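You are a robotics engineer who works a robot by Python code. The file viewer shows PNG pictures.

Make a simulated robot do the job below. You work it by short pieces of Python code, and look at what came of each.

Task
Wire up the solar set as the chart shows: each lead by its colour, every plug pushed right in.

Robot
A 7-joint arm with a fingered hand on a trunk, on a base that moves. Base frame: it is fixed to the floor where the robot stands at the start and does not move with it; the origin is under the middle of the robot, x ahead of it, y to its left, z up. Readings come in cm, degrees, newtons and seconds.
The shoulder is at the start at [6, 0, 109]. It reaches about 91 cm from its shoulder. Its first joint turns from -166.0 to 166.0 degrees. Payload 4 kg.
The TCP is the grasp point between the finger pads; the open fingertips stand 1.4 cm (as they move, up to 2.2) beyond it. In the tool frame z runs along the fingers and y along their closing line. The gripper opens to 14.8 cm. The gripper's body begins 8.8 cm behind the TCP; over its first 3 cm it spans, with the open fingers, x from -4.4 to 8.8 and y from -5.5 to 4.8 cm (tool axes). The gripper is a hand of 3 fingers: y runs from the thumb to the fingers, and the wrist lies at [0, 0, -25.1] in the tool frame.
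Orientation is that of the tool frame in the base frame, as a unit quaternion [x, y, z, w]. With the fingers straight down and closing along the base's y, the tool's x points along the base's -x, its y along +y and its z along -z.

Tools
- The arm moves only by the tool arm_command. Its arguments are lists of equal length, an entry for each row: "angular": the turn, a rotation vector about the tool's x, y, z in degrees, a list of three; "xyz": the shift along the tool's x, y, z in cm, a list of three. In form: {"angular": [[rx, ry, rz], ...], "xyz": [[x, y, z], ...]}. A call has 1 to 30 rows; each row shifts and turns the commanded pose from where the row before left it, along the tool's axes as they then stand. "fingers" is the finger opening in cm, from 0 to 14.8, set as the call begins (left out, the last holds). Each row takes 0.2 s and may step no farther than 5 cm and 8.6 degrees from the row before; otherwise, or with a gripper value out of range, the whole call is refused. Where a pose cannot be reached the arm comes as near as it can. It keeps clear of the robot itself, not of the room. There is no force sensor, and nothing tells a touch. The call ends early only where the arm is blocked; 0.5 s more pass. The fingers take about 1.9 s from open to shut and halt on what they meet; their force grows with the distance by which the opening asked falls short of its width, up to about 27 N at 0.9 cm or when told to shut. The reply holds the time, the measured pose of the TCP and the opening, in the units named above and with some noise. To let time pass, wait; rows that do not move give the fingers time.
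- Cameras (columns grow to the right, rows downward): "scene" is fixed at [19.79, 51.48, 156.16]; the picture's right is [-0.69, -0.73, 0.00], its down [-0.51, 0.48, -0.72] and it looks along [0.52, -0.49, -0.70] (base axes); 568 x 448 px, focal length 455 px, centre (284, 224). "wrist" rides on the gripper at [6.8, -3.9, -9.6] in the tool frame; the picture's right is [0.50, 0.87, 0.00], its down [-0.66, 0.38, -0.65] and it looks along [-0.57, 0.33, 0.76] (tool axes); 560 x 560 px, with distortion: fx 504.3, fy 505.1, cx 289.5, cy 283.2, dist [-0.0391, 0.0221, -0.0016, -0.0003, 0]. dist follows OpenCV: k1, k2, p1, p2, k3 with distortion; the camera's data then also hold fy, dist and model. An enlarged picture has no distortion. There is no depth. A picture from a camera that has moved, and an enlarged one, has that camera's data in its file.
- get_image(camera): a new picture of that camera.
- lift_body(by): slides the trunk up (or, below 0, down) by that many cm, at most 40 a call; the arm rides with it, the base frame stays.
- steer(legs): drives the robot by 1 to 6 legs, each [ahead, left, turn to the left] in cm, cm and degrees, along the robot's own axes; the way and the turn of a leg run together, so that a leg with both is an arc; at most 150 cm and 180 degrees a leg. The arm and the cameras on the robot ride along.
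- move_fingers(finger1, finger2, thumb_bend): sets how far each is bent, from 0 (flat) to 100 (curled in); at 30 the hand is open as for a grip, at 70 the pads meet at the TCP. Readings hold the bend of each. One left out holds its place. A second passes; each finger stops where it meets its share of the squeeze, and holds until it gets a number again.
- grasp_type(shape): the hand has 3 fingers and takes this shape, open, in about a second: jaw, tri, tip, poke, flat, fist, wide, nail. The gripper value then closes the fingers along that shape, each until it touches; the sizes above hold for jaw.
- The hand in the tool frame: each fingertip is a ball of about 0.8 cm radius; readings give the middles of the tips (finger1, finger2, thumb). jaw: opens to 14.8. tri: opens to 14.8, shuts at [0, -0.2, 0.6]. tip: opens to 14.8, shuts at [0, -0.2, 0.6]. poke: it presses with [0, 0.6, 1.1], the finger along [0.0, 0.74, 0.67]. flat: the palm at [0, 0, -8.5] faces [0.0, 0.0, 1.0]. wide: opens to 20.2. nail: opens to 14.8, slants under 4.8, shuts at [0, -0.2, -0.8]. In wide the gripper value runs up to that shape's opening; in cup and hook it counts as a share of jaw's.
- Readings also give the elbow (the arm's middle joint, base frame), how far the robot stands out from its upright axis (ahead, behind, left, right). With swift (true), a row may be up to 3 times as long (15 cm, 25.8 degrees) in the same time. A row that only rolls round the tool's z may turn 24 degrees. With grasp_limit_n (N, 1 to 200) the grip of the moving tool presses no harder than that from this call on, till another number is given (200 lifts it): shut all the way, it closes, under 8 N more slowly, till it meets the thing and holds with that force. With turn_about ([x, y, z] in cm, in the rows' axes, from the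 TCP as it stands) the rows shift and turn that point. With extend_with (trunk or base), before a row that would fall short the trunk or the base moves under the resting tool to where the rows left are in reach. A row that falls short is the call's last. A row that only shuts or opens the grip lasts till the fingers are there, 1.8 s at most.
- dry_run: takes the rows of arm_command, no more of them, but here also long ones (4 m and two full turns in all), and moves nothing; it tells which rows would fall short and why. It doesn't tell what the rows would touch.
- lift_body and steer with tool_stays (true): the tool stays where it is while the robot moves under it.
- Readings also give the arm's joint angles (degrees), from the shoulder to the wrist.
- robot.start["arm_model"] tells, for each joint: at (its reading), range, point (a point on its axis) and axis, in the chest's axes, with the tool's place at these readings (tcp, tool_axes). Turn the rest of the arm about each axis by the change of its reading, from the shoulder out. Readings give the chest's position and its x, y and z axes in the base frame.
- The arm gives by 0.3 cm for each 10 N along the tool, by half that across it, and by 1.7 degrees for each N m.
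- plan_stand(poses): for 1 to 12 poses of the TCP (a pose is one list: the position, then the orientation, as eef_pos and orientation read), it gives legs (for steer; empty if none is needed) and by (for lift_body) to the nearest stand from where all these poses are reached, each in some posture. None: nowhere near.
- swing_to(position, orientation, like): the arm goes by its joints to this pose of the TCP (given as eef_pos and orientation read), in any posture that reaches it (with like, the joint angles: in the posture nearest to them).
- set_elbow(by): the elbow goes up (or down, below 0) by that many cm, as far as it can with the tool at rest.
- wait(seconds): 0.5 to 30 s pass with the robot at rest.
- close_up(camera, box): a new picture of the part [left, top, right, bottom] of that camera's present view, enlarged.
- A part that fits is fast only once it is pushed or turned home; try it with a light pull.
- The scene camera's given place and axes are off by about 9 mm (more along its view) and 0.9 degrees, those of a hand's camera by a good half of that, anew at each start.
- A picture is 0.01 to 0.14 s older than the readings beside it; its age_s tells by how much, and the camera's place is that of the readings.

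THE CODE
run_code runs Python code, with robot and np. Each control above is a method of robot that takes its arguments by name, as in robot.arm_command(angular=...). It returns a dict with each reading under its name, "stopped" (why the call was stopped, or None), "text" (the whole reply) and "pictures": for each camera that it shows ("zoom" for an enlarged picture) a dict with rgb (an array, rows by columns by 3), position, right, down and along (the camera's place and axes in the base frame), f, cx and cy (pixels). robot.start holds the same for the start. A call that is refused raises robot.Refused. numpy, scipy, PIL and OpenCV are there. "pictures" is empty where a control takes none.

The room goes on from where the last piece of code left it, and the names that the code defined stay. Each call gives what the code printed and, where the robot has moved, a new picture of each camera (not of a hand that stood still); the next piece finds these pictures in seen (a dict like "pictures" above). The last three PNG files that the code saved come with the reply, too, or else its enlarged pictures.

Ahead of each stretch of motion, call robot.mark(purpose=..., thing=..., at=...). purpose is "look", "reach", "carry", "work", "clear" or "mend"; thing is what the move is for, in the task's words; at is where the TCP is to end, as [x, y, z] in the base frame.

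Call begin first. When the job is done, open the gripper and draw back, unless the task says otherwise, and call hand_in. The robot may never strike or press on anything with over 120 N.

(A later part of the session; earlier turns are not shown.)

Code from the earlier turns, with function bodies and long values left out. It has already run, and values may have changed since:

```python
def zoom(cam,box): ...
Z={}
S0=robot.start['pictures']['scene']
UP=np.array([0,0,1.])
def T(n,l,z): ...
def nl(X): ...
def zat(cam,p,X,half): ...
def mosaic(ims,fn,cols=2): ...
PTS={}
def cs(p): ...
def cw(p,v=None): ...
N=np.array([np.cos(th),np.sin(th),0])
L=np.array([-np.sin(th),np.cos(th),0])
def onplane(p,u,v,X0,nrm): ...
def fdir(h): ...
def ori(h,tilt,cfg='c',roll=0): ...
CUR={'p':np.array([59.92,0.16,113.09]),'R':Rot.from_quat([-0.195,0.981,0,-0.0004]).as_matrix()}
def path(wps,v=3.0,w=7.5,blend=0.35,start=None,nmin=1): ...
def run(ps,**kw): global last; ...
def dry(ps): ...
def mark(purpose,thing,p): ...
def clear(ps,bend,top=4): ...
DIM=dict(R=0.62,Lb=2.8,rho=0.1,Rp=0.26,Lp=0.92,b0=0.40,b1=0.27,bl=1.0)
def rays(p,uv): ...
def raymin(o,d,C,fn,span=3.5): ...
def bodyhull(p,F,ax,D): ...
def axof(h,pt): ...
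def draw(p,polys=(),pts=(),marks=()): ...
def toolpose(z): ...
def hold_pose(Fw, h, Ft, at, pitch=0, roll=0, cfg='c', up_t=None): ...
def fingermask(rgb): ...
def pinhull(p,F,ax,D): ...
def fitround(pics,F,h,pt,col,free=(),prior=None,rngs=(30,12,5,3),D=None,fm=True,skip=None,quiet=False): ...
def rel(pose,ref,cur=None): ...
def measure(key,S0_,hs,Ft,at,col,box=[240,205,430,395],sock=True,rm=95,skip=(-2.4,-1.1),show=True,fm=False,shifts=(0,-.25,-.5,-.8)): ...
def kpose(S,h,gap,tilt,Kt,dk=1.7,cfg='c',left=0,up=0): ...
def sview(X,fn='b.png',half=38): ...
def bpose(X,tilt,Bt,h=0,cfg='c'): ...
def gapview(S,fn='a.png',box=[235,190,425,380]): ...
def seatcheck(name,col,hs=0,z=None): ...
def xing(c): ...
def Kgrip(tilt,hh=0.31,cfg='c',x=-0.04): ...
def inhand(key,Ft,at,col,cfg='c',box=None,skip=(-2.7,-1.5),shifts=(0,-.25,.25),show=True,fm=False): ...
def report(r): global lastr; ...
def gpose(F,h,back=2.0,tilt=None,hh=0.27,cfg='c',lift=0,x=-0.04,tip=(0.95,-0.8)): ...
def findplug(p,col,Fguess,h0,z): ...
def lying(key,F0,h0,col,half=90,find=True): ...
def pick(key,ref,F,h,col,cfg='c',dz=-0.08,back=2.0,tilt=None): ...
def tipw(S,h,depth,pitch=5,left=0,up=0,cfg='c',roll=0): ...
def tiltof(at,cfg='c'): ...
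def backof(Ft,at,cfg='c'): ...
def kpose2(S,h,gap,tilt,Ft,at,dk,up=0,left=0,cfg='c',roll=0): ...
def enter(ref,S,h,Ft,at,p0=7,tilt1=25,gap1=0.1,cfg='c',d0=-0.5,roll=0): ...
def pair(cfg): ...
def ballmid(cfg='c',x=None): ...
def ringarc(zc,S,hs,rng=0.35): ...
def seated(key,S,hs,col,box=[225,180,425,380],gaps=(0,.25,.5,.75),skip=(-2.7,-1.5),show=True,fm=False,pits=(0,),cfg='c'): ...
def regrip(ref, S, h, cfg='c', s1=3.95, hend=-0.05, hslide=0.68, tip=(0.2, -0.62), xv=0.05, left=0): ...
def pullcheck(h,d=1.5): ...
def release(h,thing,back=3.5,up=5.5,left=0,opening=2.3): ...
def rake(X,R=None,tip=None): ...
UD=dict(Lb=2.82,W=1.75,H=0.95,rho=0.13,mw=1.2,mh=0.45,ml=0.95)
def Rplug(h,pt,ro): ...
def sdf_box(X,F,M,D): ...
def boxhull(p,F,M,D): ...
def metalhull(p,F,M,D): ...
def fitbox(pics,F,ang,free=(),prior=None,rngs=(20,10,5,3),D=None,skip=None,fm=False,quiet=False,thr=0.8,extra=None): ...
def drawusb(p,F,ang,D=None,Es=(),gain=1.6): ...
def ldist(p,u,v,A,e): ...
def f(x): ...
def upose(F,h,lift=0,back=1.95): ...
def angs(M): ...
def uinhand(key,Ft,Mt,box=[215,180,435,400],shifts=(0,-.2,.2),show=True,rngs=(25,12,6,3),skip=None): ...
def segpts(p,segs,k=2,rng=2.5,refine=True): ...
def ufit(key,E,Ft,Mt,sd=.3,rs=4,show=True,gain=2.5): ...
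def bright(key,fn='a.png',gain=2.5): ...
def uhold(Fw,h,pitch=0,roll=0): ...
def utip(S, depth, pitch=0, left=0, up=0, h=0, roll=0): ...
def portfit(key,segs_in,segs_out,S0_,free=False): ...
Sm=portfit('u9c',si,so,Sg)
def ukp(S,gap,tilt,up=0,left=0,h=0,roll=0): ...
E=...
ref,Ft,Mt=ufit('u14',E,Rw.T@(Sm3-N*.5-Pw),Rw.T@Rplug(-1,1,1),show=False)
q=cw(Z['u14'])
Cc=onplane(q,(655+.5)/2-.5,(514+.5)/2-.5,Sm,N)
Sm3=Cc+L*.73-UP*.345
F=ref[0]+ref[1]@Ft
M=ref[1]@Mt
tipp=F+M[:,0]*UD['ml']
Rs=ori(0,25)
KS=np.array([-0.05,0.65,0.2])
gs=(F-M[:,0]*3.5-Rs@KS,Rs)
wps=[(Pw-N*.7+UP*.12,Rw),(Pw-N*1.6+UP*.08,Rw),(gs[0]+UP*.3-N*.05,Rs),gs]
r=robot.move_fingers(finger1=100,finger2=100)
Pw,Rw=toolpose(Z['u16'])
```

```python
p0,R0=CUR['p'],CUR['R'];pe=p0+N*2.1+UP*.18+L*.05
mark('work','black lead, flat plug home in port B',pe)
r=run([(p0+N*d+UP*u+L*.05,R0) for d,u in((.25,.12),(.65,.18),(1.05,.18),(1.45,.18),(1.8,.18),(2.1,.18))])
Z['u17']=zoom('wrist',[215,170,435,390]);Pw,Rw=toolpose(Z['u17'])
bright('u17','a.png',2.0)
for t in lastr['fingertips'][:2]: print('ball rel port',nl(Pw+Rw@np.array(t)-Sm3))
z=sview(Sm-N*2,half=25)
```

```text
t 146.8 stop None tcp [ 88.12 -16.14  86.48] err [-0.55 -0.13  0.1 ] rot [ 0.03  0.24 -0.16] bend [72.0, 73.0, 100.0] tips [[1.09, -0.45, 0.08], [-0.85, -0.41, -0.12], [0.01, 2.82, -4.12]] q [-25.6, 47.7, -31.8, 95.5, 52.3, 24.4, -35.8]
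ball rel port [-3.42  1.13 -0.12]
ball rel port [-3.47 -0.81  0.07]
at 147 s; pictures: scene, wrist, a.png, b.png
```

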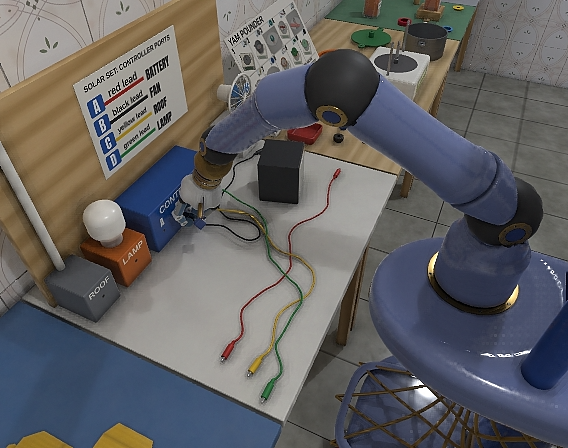

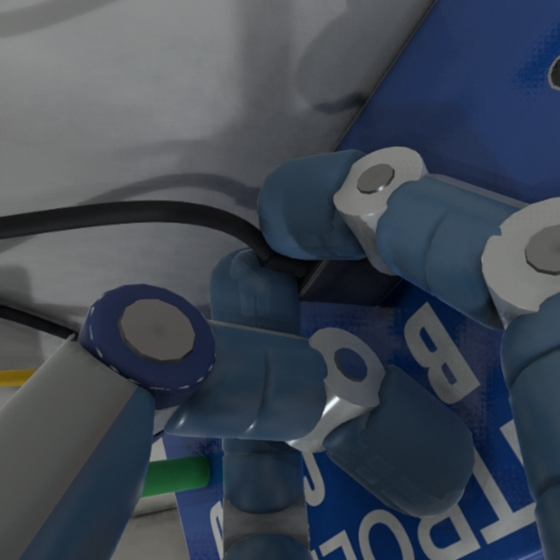

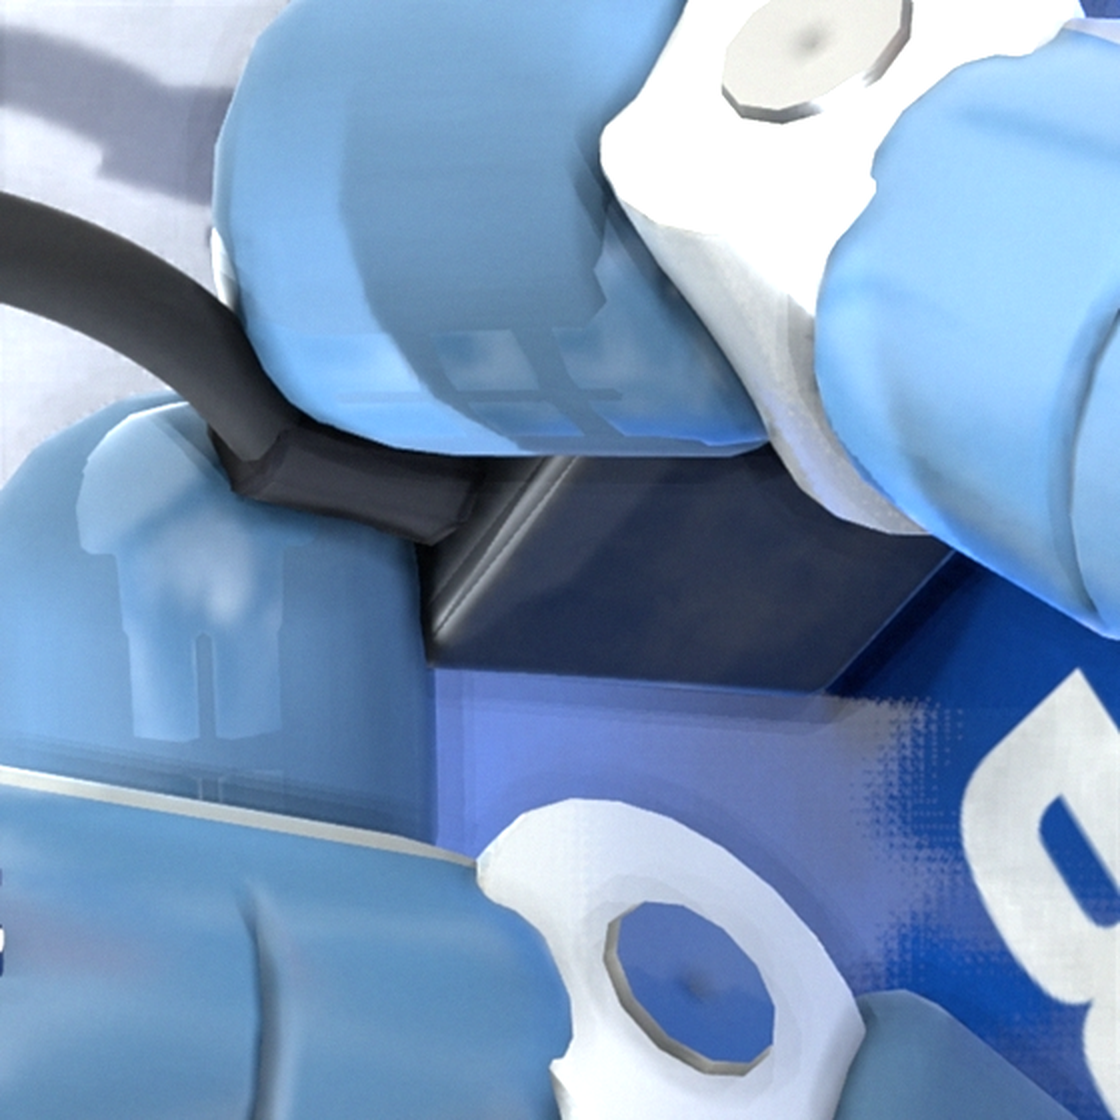

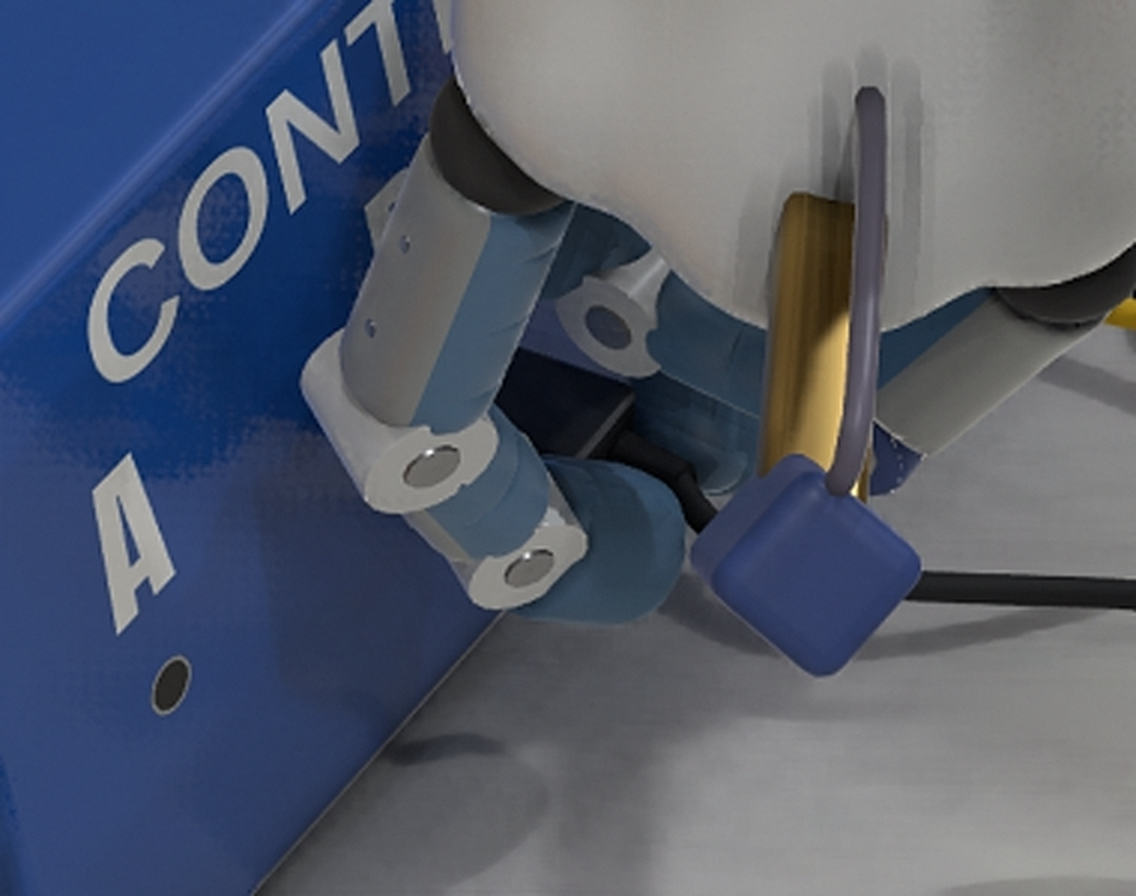

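```python
def px(u,v): return (u+.5)/2-.5,(v+.5)/2-.5
q=cw(Z['u14']);Bc=onplane(q,*px(927,510),Sm,N);Pc=onplane(q,*px(655,514),Sm,N)+L*.73-UP*.345;dB=Pc-Bc;print(nl(dB))
def ugap(key,bpx,seg):
    q=cw(Z[key]);S=onplane(q,*px(*bpx),Sm,N)+dB;E=segpts(Z[key],[seg]);o,d=rays(q,E)
    gs_=np.linspace(-.3,.7,101);er=[]
    for g_ in gs_:
        F=S-N*g_;e,t=raymin(o,d,F,lambda X:sdf_box(X,F,Rplug(0,0,0),UD));er.append(abs(np.median(e)))
    print('S',nl(S),'gap',gs_[np.argmin(er)]);return S
ugap('u14',(927,510),(592,530,722,386));ugap('u17',(1080,668),(835,683,950,556))
```

```text
[-0.   -0.58 -1.44]
S [ 91.07 -16.02  86.43] gap 0.5700000000000001
S [ 91.07 -15.95  86.67] gap 0.0
at 147 s; pictures: none, as the robot has not moved
```

```python
mark('work','black lead, light pull on the flat plug',CUR['p']-N*1.7)
r=pullcheck(0,1.7)
Z['u18']=zoom('wrist',[235,170,475,410]);Pw,Rw=toolpose(Z['u18'])
bright('u18','a.png',2.0)
for t in lastr['fingertips'][:2]: print('ball rel port',nl(Pw+Rw@np.array(t)-Sm3))
```

```text
t 148.1 stop None tcp [ 87.05 -16.24  86.36] err [ 0.08 -0.23 -0.02] rot [ 0.08 -0.03 -0.21] bend [69.0, 71.0, 100.0] tips [[1.12, 0.45, 0.34], [-0.75, 0.5, 0.12], [0.0, 2.68, -4.08]] q [-25.4, 45.7, -30.4, 99.0, 53.0, 21.9, -37.6]
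ball rel port [-3.53  1.18 -0.17]
ball rel port [-3.59 -0.69  0.05]
at 148 s; pictures: scene, wrist, a.png
```

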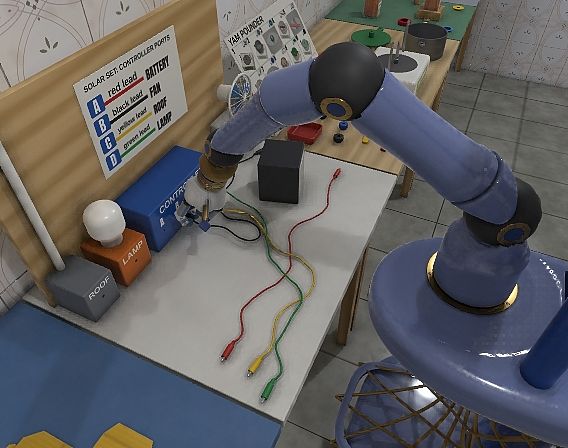

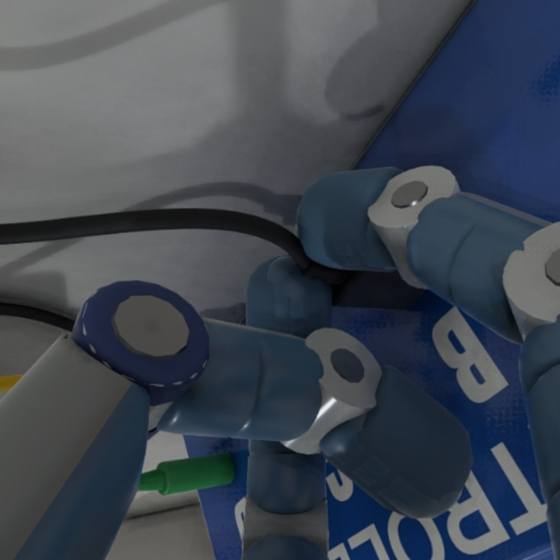

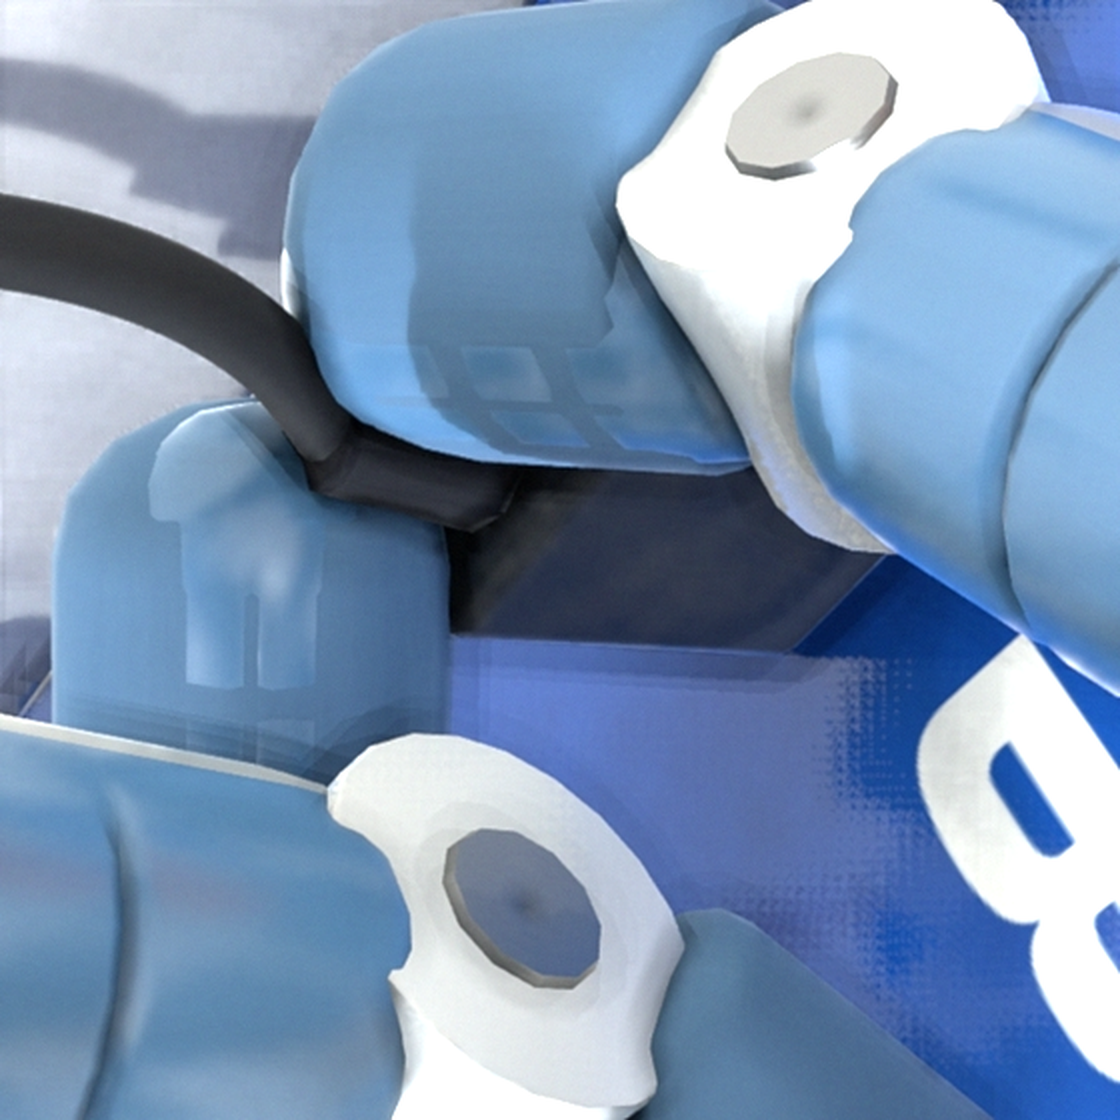

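```python
ugap('u18',(1022,635),(797,645,880,556))
p0,R0=CUR['p'],CUR['R'];r=run([(p0-N*.18,R0),(p0-N*.3,R0)])
Z['u19']=zoom('wrist',[235,170,475,410]);Pw,Rw=toolpose(Z['u19'])
bright('u19','a.png',2.0)
for t in lastr['fingertips'][:2]: print('ball rel port',nl(Pw+Rw@np.array(t)-Sm3))
def sceneplug(F0,h0,col,half=38):
    z=zat('scene',cs(S0),F0-fdir(h0)*1.4,half);p=cs(z);F0,h0=findplug(p,col,F0,h0,82.68)
    F,h,pt,D,Es=fitround([p],F0,h0,1,col,fm=False,rngs=(25,10,4),prior=lambda x:[(x[2]-82.68)/.01,(x[4]-1)/.3])
    return F,h,draw(p,[bodyhull(p,F,axof(h,pt),DIM)],Es)
Fr,hr,im=sceneplug(T(64.6,9.4,82.68),90,'r');mosaic([im],'b.png',1)
```

```text
S [ 91.07 -15.94  86.57] gap -0.02999999999999997
t 148.9 stop None tcp [ 86.77 -16.14  86.3 ] err [ 0.1  -0.13 -0.08] rot [ 0.1   0.12 -0.21] bend [68.0, 70.0, 100.0] tips [[1.05, 0.83, 0.37], [-0.8, 0.69, 0.21], [-0.02, 2.68, -4.32]] q [-25.5, 45.3, -30.3, 99.6, 53.0, 21.5, -37.8]
ball rel port [-3.42  1.02 -0.09]
ball rel port [-3.62 -0.82 -0.  ]
F [64.59  9.39 82.68] h,pitch [91.12  1.08] {} n [112] med 0.6 sd [0.01 0.01 0.01 0.28 0.18]
at 149 s; pictures: scene, wrist, a.png, b.png
```

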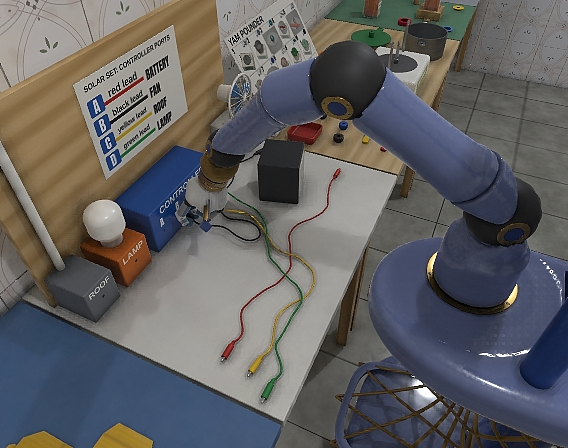

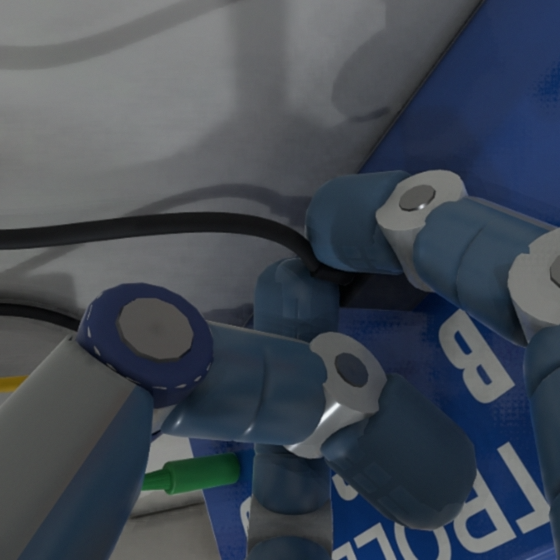

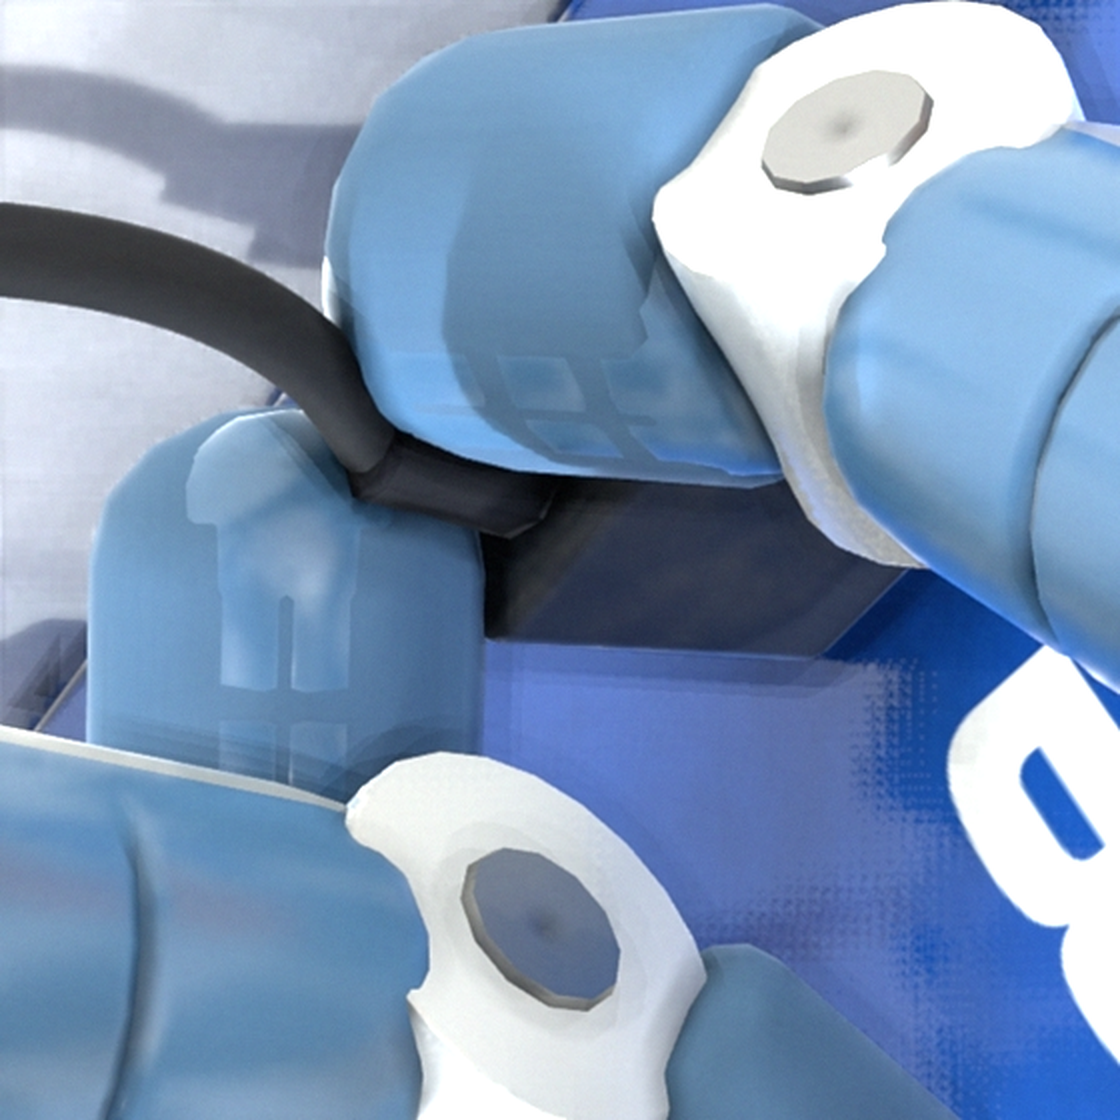

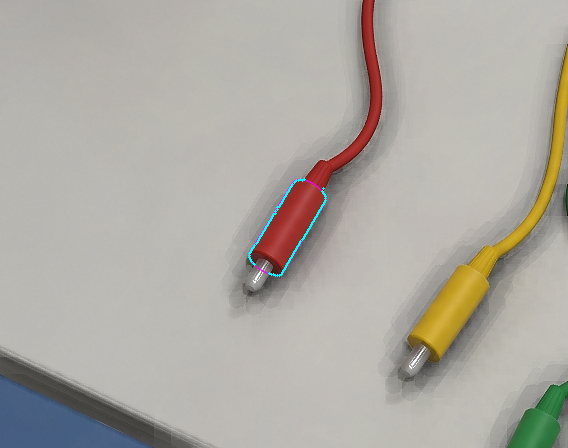

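```python
OFF=T(0.0,-0.08,0.0)
p0,R0=CUR['p'],CUR['R'];TILT=21
hov=gpose(Fr-OFF,hr,lift=3.4)
pe=p0-N*3+UP*5.0+L*1.5
ps2=path([(T(74,-3,91),ori(55,22)),(hov[0]+UP*1.5,hov[1]),hov],v=3.6,w=8,start=(pe,R0))
clear(ps2,['n','n','n'])
r=release(0,'black lead, flat plug',back=3,up=5.0,left=1.5)
mark('reach','red lead, left plug',gpose(Fr,hr)[0])
dry(ps2)
r=run(ps2)
r=robot.move_fingers(thumb_bend=100);report(r)
ref,F,h=lying('r1',Fr,hr,'r')
z=sview(PTS['B']-N*2,half=38)
```

```text
[('table', (2.2, 'th')), ('ctrl', (5.57, 'f2')), ('lamp', (8.59, 'f1')), ('bulb', (9.05, 'f1'))]
t 151.2 stop None tcp [ 83.71 -14.65  91.22] err [ 0.04 -0.15 -0.16] rot [ 0.08 -0.03 -0.21] bend [69.0, 69.0, 57.0] tips [[1.68, 1.01, -0.76], [-1.67, 0.98, -0.74], [0.03, -1.9, -0.75]] q [-34.1, 37.7, -37.5, 106.0, 49.1, 24.1, -33.1]
14 rows every row is in reach
fingertips at the last pose, as now bent (base frame): [[56.0, 29.6, 86.3], [59.2, 30.9, 86.3], [58.6, 27.8, 85.3]]
t 154.4 stop None tcp [64.71  6.75 85.16] err [ 0.11 -0.13 -0.1 ] rot [ 0.12 -0.18  0.06] bend [69.0, 69.0, 57.0] tips [[1.68, 1.01, -0.76], [-1.67, 0.98, -0.74], [0.03, -1.9, -0.75]] q [-24.2, 33.3, 0.3, 117.3, 44.7, 27.3, -105.3]
t 155.7 stop None tcp [64.73  6.74 85.19] err [ 0.13 -0.13 -0.07] rot [ 0.08 -0.27 -0.1 ] bend [69.0, 69.0, 92.0] tips [[1.68, 1.01, -0.76], [-1.67, 0.98, -0.74], [0.01, 0.78, -2.24]] q [-24.2, 33.3, 0.2, 117.3, 44.7, 27.3, -105.3]
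F [64.75  9.47 82.67] h,pitch [91.58  1.66] {} n [257] med 0.19 sd [0.   0.   0.   0.1  0.16]
at 156 s; pictures: scene, wrist, a.png, b.png
```

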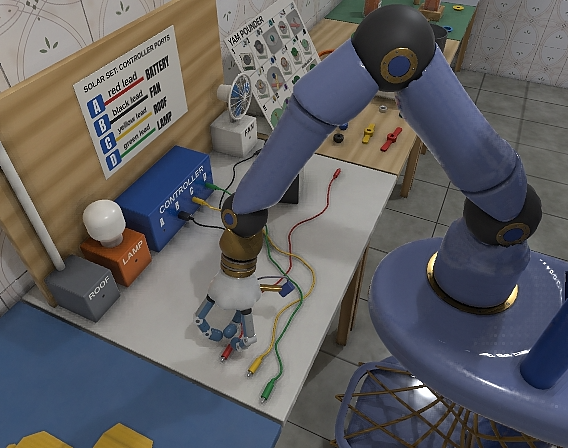

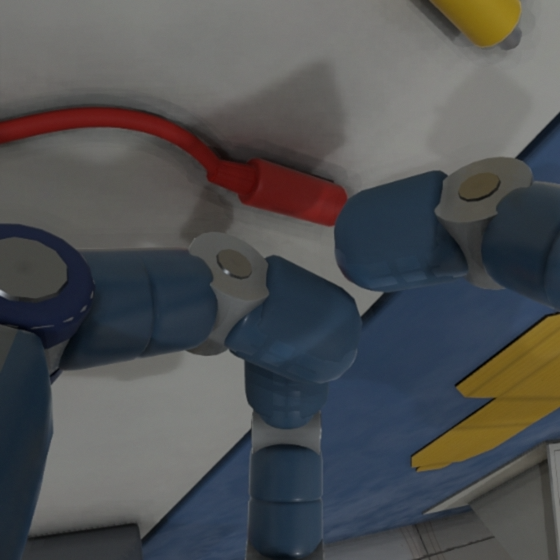

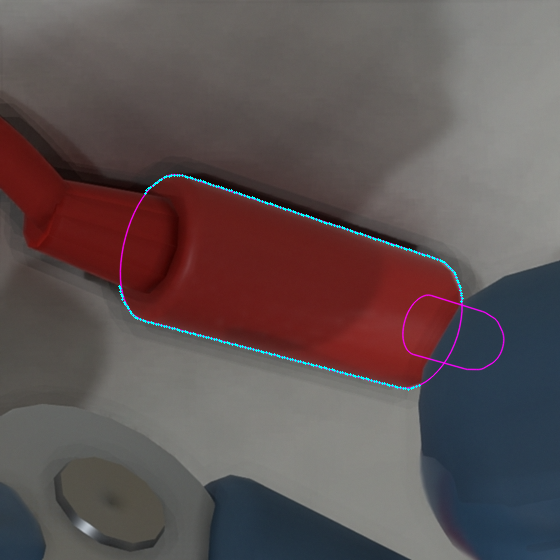

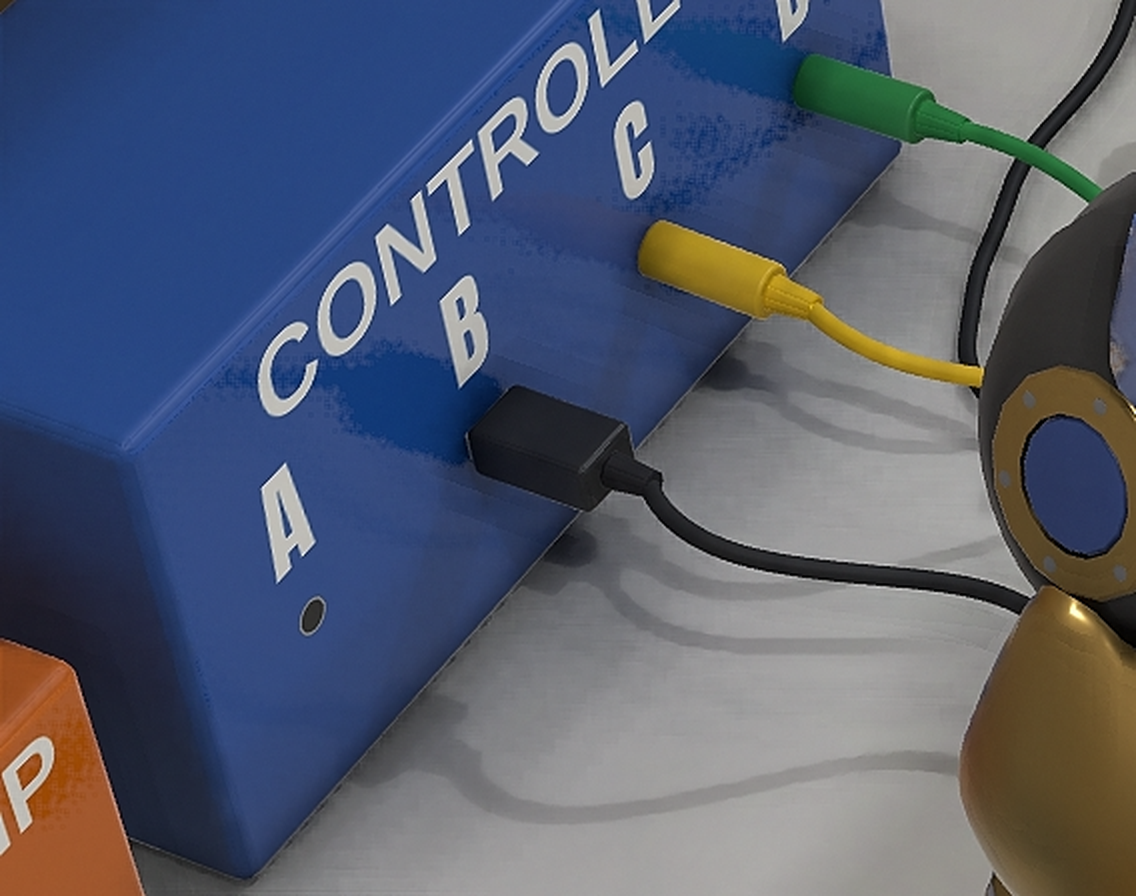

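```python
g=gpose(F-UP*.06,h);Ft=g[1].T@(F-g[0]);at=g[1].T@fdir(h)
r=run(path([rel(gpose(F,h,lift=1.3),ref),rel(g,ref)],v=0.9,w=4),grasp_limit_n=12)
if r['bend'][2]>=98:
    r=robot.move_fingers(finger1=100,finger2=100);report(r)
    ref,Ft,at=inhand('r2',Ft-at*.1,at,'r')
```

```text
t 157.4 stop None tcp [64.69  6.71 81.8 ] err [ 0.07 -0.16  0.01] rot [ 0.04 -0.27 -0.01] bend [69.0, 69.0, 100.0] tips [[1.68, 1.01, -0.76], [-1.67, 0.98, -0.74], [-0.02, 2.69, -4.17]] q [-21.1, 38.4, 3.9, 116.7, 47.3, 23.0, -109.9]
t 158.3 stop None tcp [64.63  6.72 82.06] err [ 0.01 -0.15  0.27] rot [ 0.02 -0.38 -0.04] bend [70.0, 71.0, 100.0] tips [[1.41, 0.88, -0.71], [-1.34, 0.91, -0.64], [0.01, 2.58, -4.14]] q [-21.2, 38.3, 3.9, 116.7, 47.2, 23.1, -109.8]
inliers 113 of 128 F [64.55  9.4  82.74] h 91.5 pitch 1.0 in hand [-0.05  2.63  0.25] [-0.    0.94  0.34] tilt 20.1 below 0.27 back 1.95
at 158 s; pictures: scene, wrist, a.png
```

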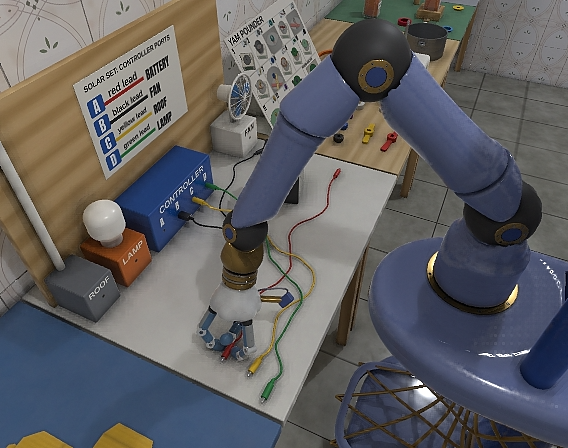

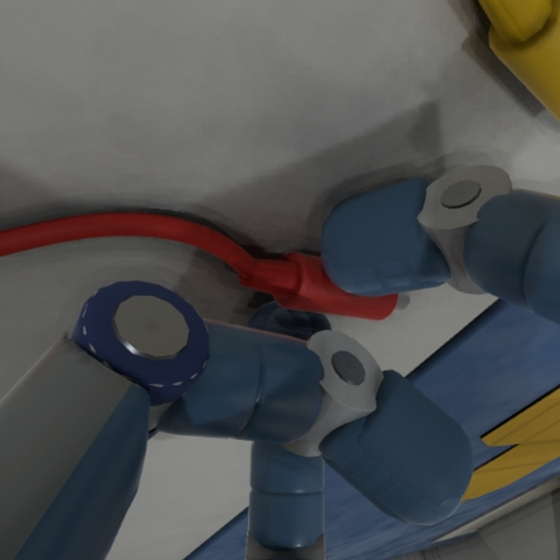

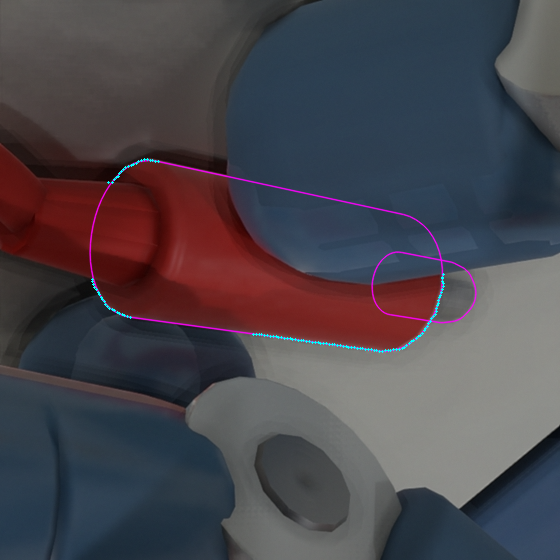

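```python
p0,R0=CUR['p'],CUR['R']
r=run([(p0+UP*.2,R0),(p0+UP*.38,R0)],grasp_limit_n=30)
r=robot.move_fingers(finger1=100,finger2=100);report(r)
ref,Ft,at=inhand('r3',Ft+np.array([0,-.15,.2]),at,'r')
```

```text
t 159.2 stop None tcp [64.62  6.75 82.24] err [ 0.   -0.12  0.07] rot [-0.07 -0.25 -0.01] bend [69.0, 69.0, 100.0] tips [[1.74, 0.72, -0.44], [-1.63, 0.9, -0.59], [0.0, 2.76, -3.94]] q [-21.4, 37.9, 3.6, 116.7, 46.8, 23.5, -109.3]
t 160.1 stop None tcp [64.63  6.76 82.25] err [ 0.   -0.11  0.08] rot [-0.07 -0.25 -0.01] bend [73.0, 73.0, 100.0] tips [[1.13, 0.27, -0.7], [-1.12, 0.06, -0.83], [-0.07, 2.82, -3.81]] q [-21.4, 37.9, 3.5, 116.7, 46.8, 23.6, -109.2]
inliers 118 of 127 F [64.66  8.76 82.89] h 92.1 pitch 4.5 in hand [-0.05  2.01  0.11] [0.01 0.96 0.29] tilt 16.6 below 0.31 back 2.02
at 160 s; pictures: scene, wrist, a.png
```

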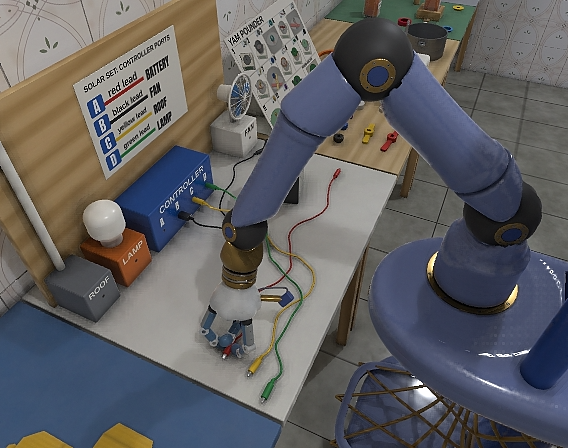

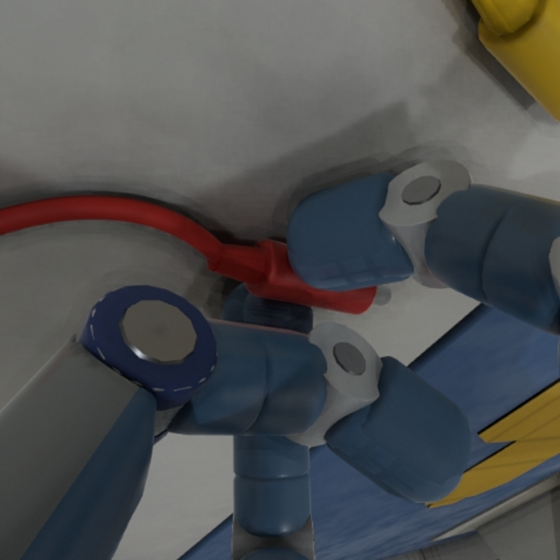

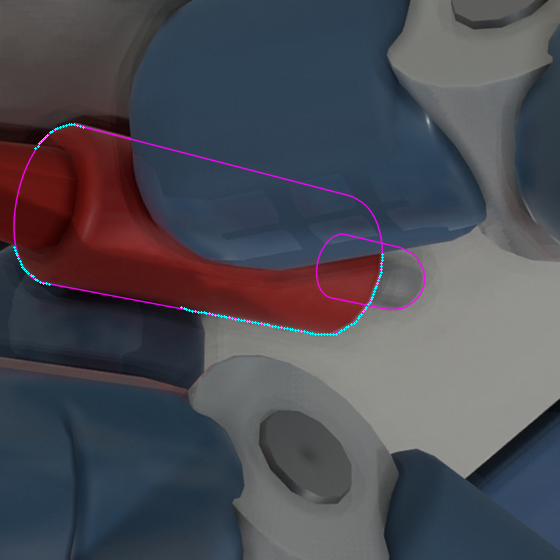

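```python
S=PTS['A'];g1=tipw(S,0,-0.8,4)
p0,R0=CUR['p'],CUR['R']
wps=[(p0+UP*2.2,R0),hold_pose(T(72,4,87.5),60,Ft,at,4),hold_pose(T(82,-7.5,87.5),12,Ft,at,4),tipw(S,0,-3,4,up=.2),g1]
ps=path(wps,v=3.0,w=7.5);dry(ps);clear(ps,['n','n',100],4)
mark('carry','red lead, left plug to port A',g1[0])
r=run(ps)
ref,Ft,at,Sm=measure('r4',S,0,Ft,at,'r',box=[220,185,420,385],skip=(-2.7,-1.5),shifts=(0,-.2,.2))
```

```text
16 rows every row is in reach
fingertips at the last pose, as now bent (base frame): [[84.8, 23.3, 86.7], [85.4, 21.1, 86.7], [86.4, 22.6, 90.6]]
[('table', (0.81, 'f2')), ('ctrl', (1.46, 'f2')), ('lamp', (1.84, 'f1')), ('bulb', (2.98, 'f1'))]
t 163.8 stop None tcp [ 87.22 -10.15  85.92] err [-0.18 -0.18 -0.05] rot [ 0.12 -0.05 -0.12] bend [73.0, 73.0, 100.0] tips [[1.13, 0.27, -0.7], [-1.15, 0.19, -0.75], [0.0, 2.78, -4.15]] q [-36.7, 52.2, -40.0, 91.6, 51.6, 32.2, -24.9]
inliers 101 of 117 F [ 89.17 -10.04  86.67] h 1.2 pitch 5.3
in tool [0.07 2.03 0.01] [0.03 0.96 0.26]
ring 0.3311 0.0032 socket [ 90.84 -10.19  86.72]
tip depth -0.77 left 0.17 up 0.01 | front gap 1.66
at 164 s; pictures: scene, wrist, a.png
```

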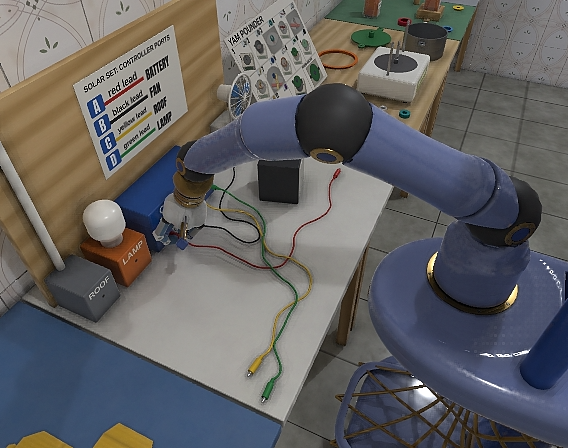

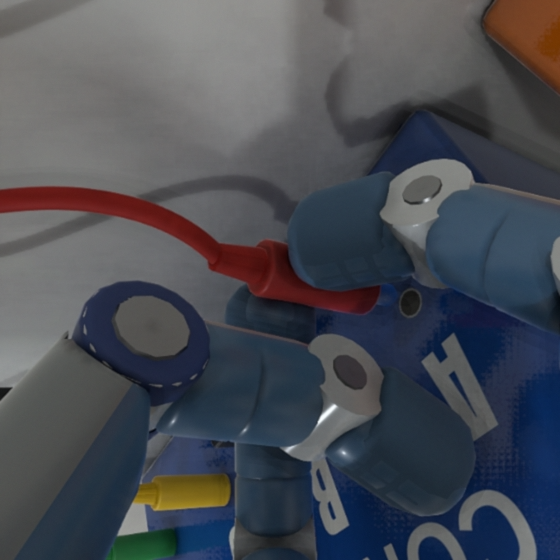

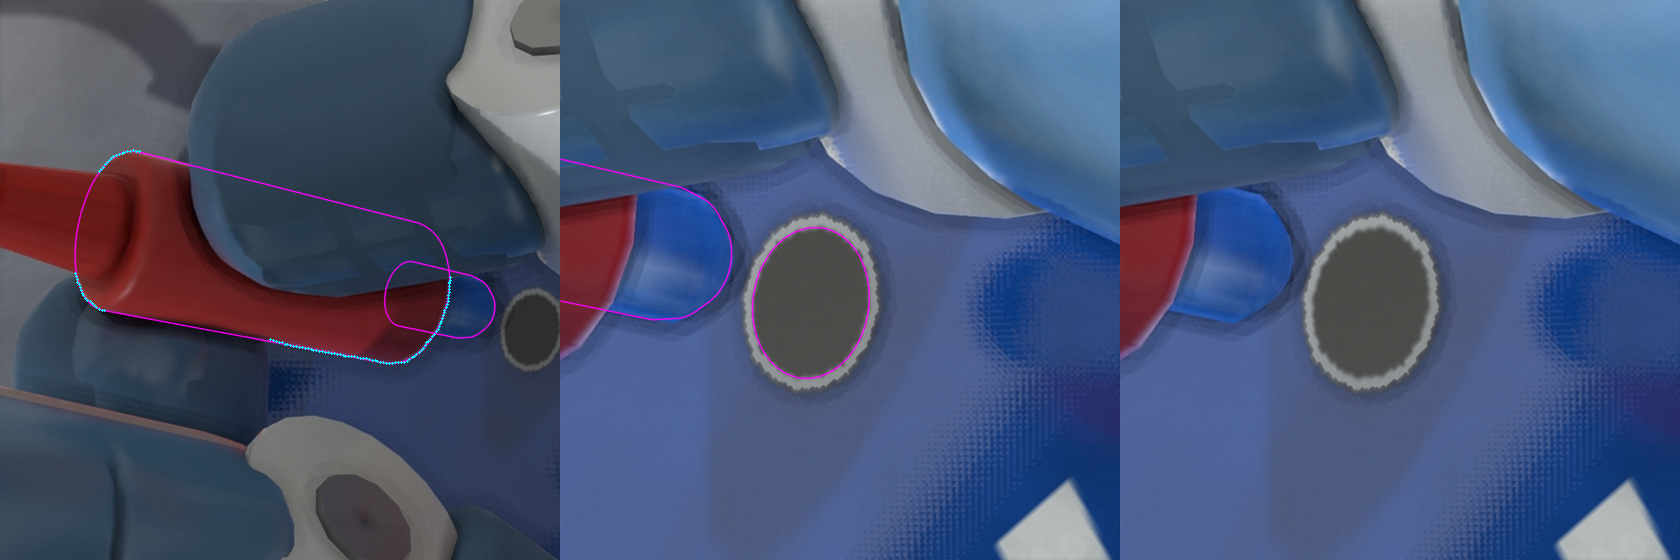

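```python
def enter2(ref,S,h,Ft,at,cfg='c',tilt1=27,gap2=-0.35,roll=0,p0=6,up2=0.0):
    ps=enter(ref,S,h,Ft,at,p0=p0,tilt1=tilt1,gap1=0.1,cfg=cfg,roll=roll);dk=backof(Ft,at,cfg)
    return ps+[rel(kpose2(S,h,g_,tilt1,Ft,at,dk,up=up2,cfg=cfg,roll=roll),ref) for g_ in((0.1+gap2)/2,gap2)]
ps=enter2(ref,Sm,0,Ft,at)
mark('work','red lead, left plug into port A',ps[-1][0])
r=run(ps)
ref,Ft,at=seated('r5',Sm,0,'r',box=[195,170,405,380],pits=(1,))
```

```text
dk 1.93 t0 21.4
t 166.2 stop None tcp [ 89.15 -10.34  86.19] err [-0.32 -0.25 -0.01] rot [ 0.17  0.05 -0.13] bend [73.0, 74.0, 100.0] tips [[1.15, 0.02, -0.76], [-1.16, -0.11, -0.92], [0.01, 2.83, -3.98]] q [-35.3, 51.5, -36.9, 92.9, 55.0, 23.8, -27.8]
inl 71 of 75 h 0.8 pitch 0.5 gap 0.73 left 0.48 up 0.09 | ring gap 0.17 (arc 18) | tilt 26.3 below -0.04 back 1.37
at 166 s; pictures: scene, wrist, a.png
```

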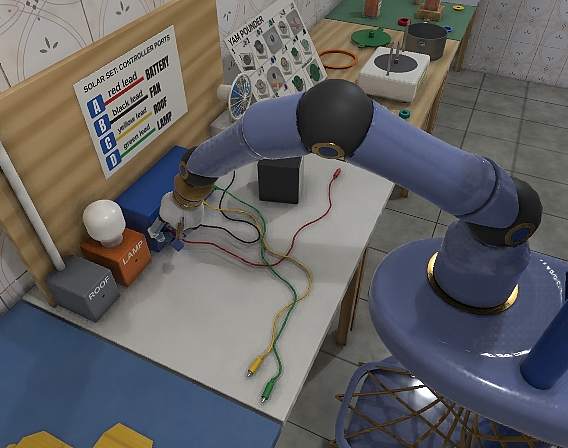

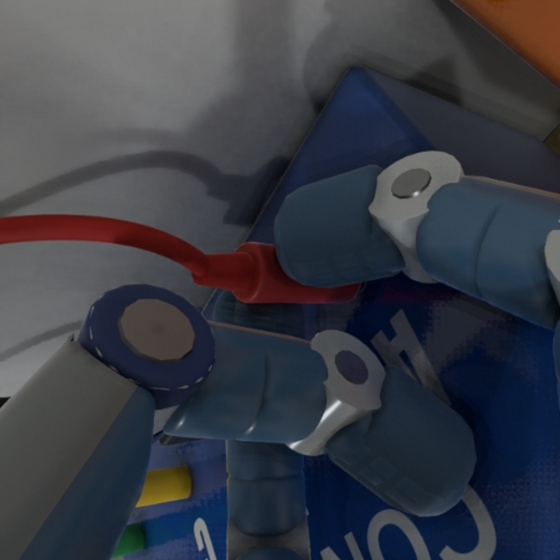

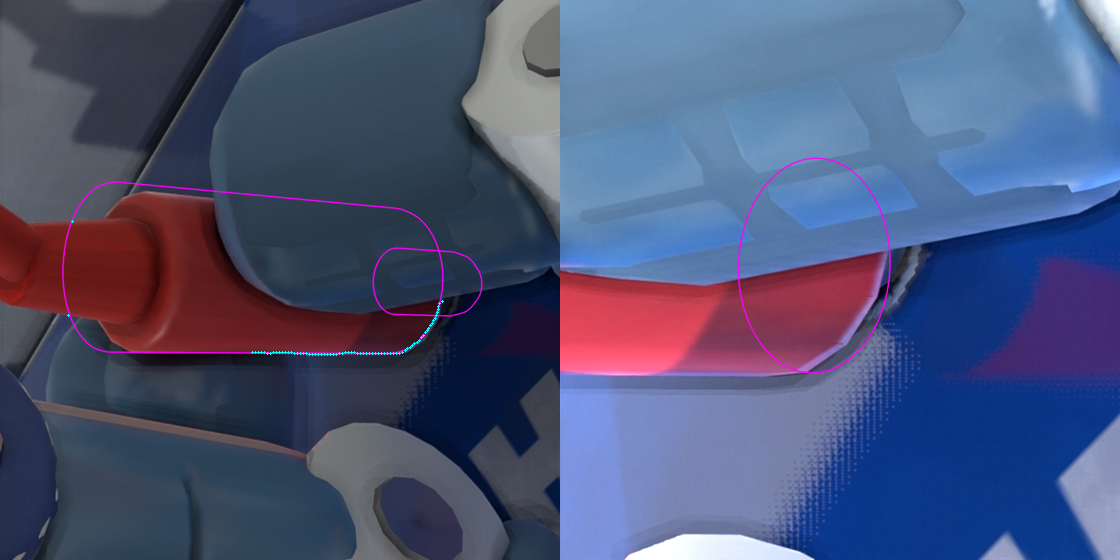

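```python
ref,Ft,at=seated('r5',Sm,0,'r',box=[195,170,405,380],pits=(-9,-5,-1),gaps=(0.1,.3,.5))
Pw,Rw=ref
for t in lastr['fingertips'][:2]: print('ball rel port',nl(Pw+Rw@np.array(t)-Sm))
print(nl(Pw))
z=sview(Sm-N*2,half=25)
```

```text
inl 91 of 103 h -1.9 pitch -1.8 gap 0.28 left 0.11 up -0.21 | ring gap 0.20 (arc 18) | tilt 28.6 below 0.19 back 1.82
ball rel port [-1.95  1.3  -0.  ]
ball rel port [-2.22 -1.    0.07]
[ 89.17 -10.05  86.03]
at 166 s; pictures: a.png, b.png
```

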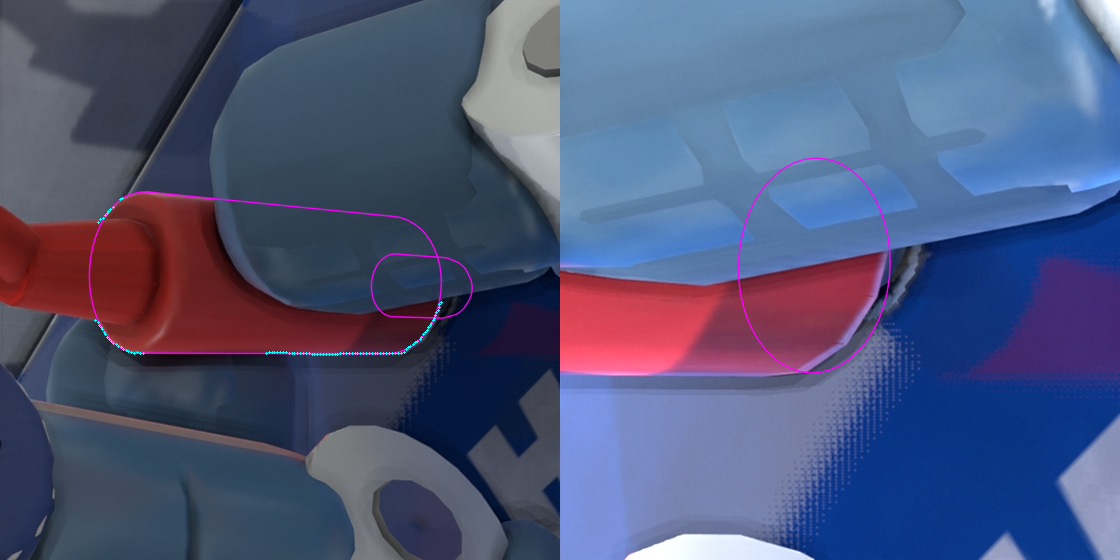

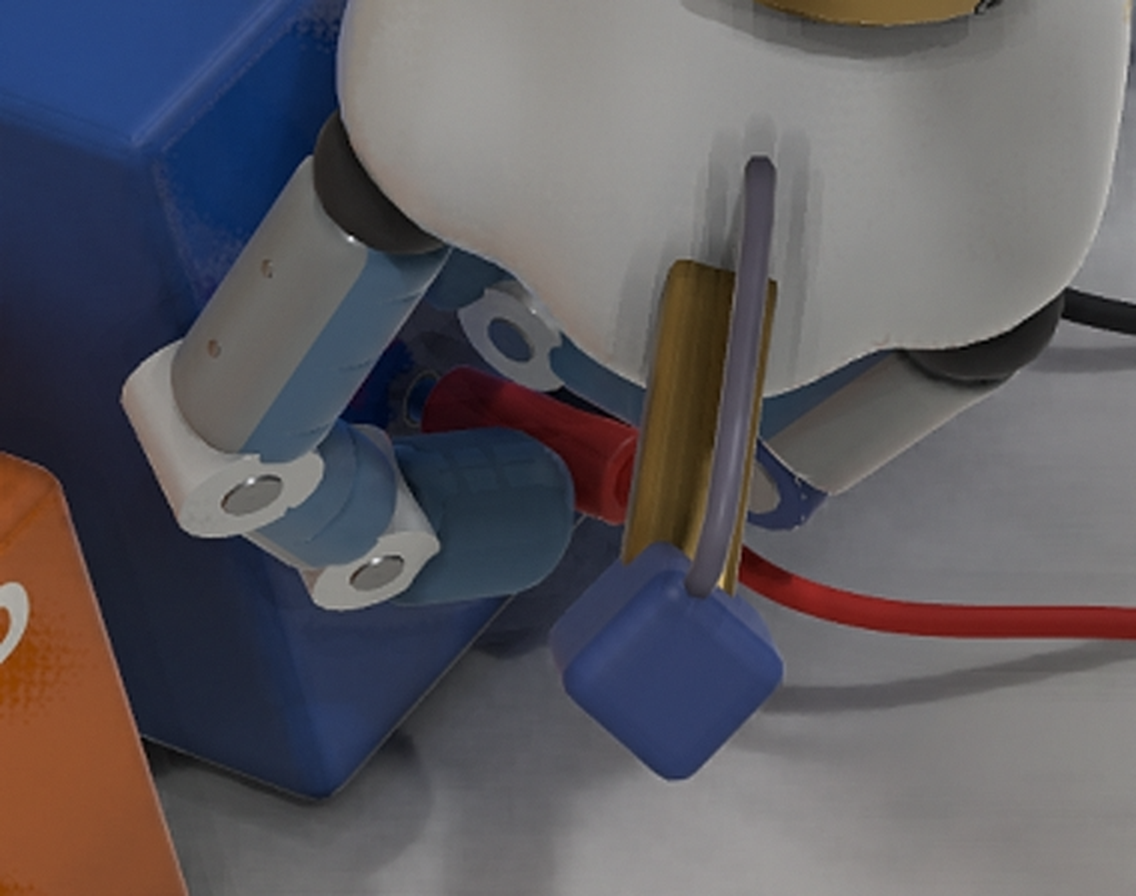

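```python
def letgo(h,cfg='c',back=0.7,up=0.15,b=63):
    p0,R0=CUR['p'],CUR['R'];f=fdir(h)
    r=run([(p0-f*back*.55+UP*up*.5,R0),(p0-f*back+UP*up,R0)],grasp_limit_n=12)
    r=robot.move_fingers(**{k:b for k in pair(cfg)});report(r);return r
r=letgo(0)
ref,Ft,at=seated('r6',Sm,0,'r',box=[205,170,415,380],pits=(-3,2,7),gaps=(0.1,.3,.5),skip=None,fm=False)
Pw,Rw=ref
for t in lastr['fingertips'][:2]: print('ball rel port',nl(Pw+Rw@np.array(t)-Sm))
```

```text
t 167.1 stop None tcp [ 88.88 -10.31  86.29] err [ 0.11 -0.22 -0.06] rot [ 0.14 -0.11 -0.14] bend [73.0, 73.0, 100.0] tips [[1.2, 0.12, -0.7], [-1.12, 0.08, -0.77], [-0.02, 2.68, -4.15]] q [-35.5, 50.6, -36.6, 94.1, 55.1, 23.1, -28.2]
t 168.4 stop None tcp [ 88.84 -10.19  86.45] err [ 0.07 -0.11  0.1 ] rot [ 0.14 -0.11 -0.14] bend [69.0, 70.0, 100.0] tips [[1.31, 0.71, 0.1], [-1.26, 0.64, -0.08], [0.02, 2.7, -4.2]] q [-35.6, 50.4, -36.7, 94.3, 55.1, 23.0, -28.3]
inl 180 of 206 h -1.0 pitch -0.4 gap 0.40 left -0.02 up -0.01 | ring gap 0.45 (arc 22) | tilt 27.4 below 0.10 back 1.19
ball rel port [-1.48  1.35  0.03]
ball rel port [-1.7  -1.21  0.15]
at 169 s; pictures: scene, wrist, a.png
```

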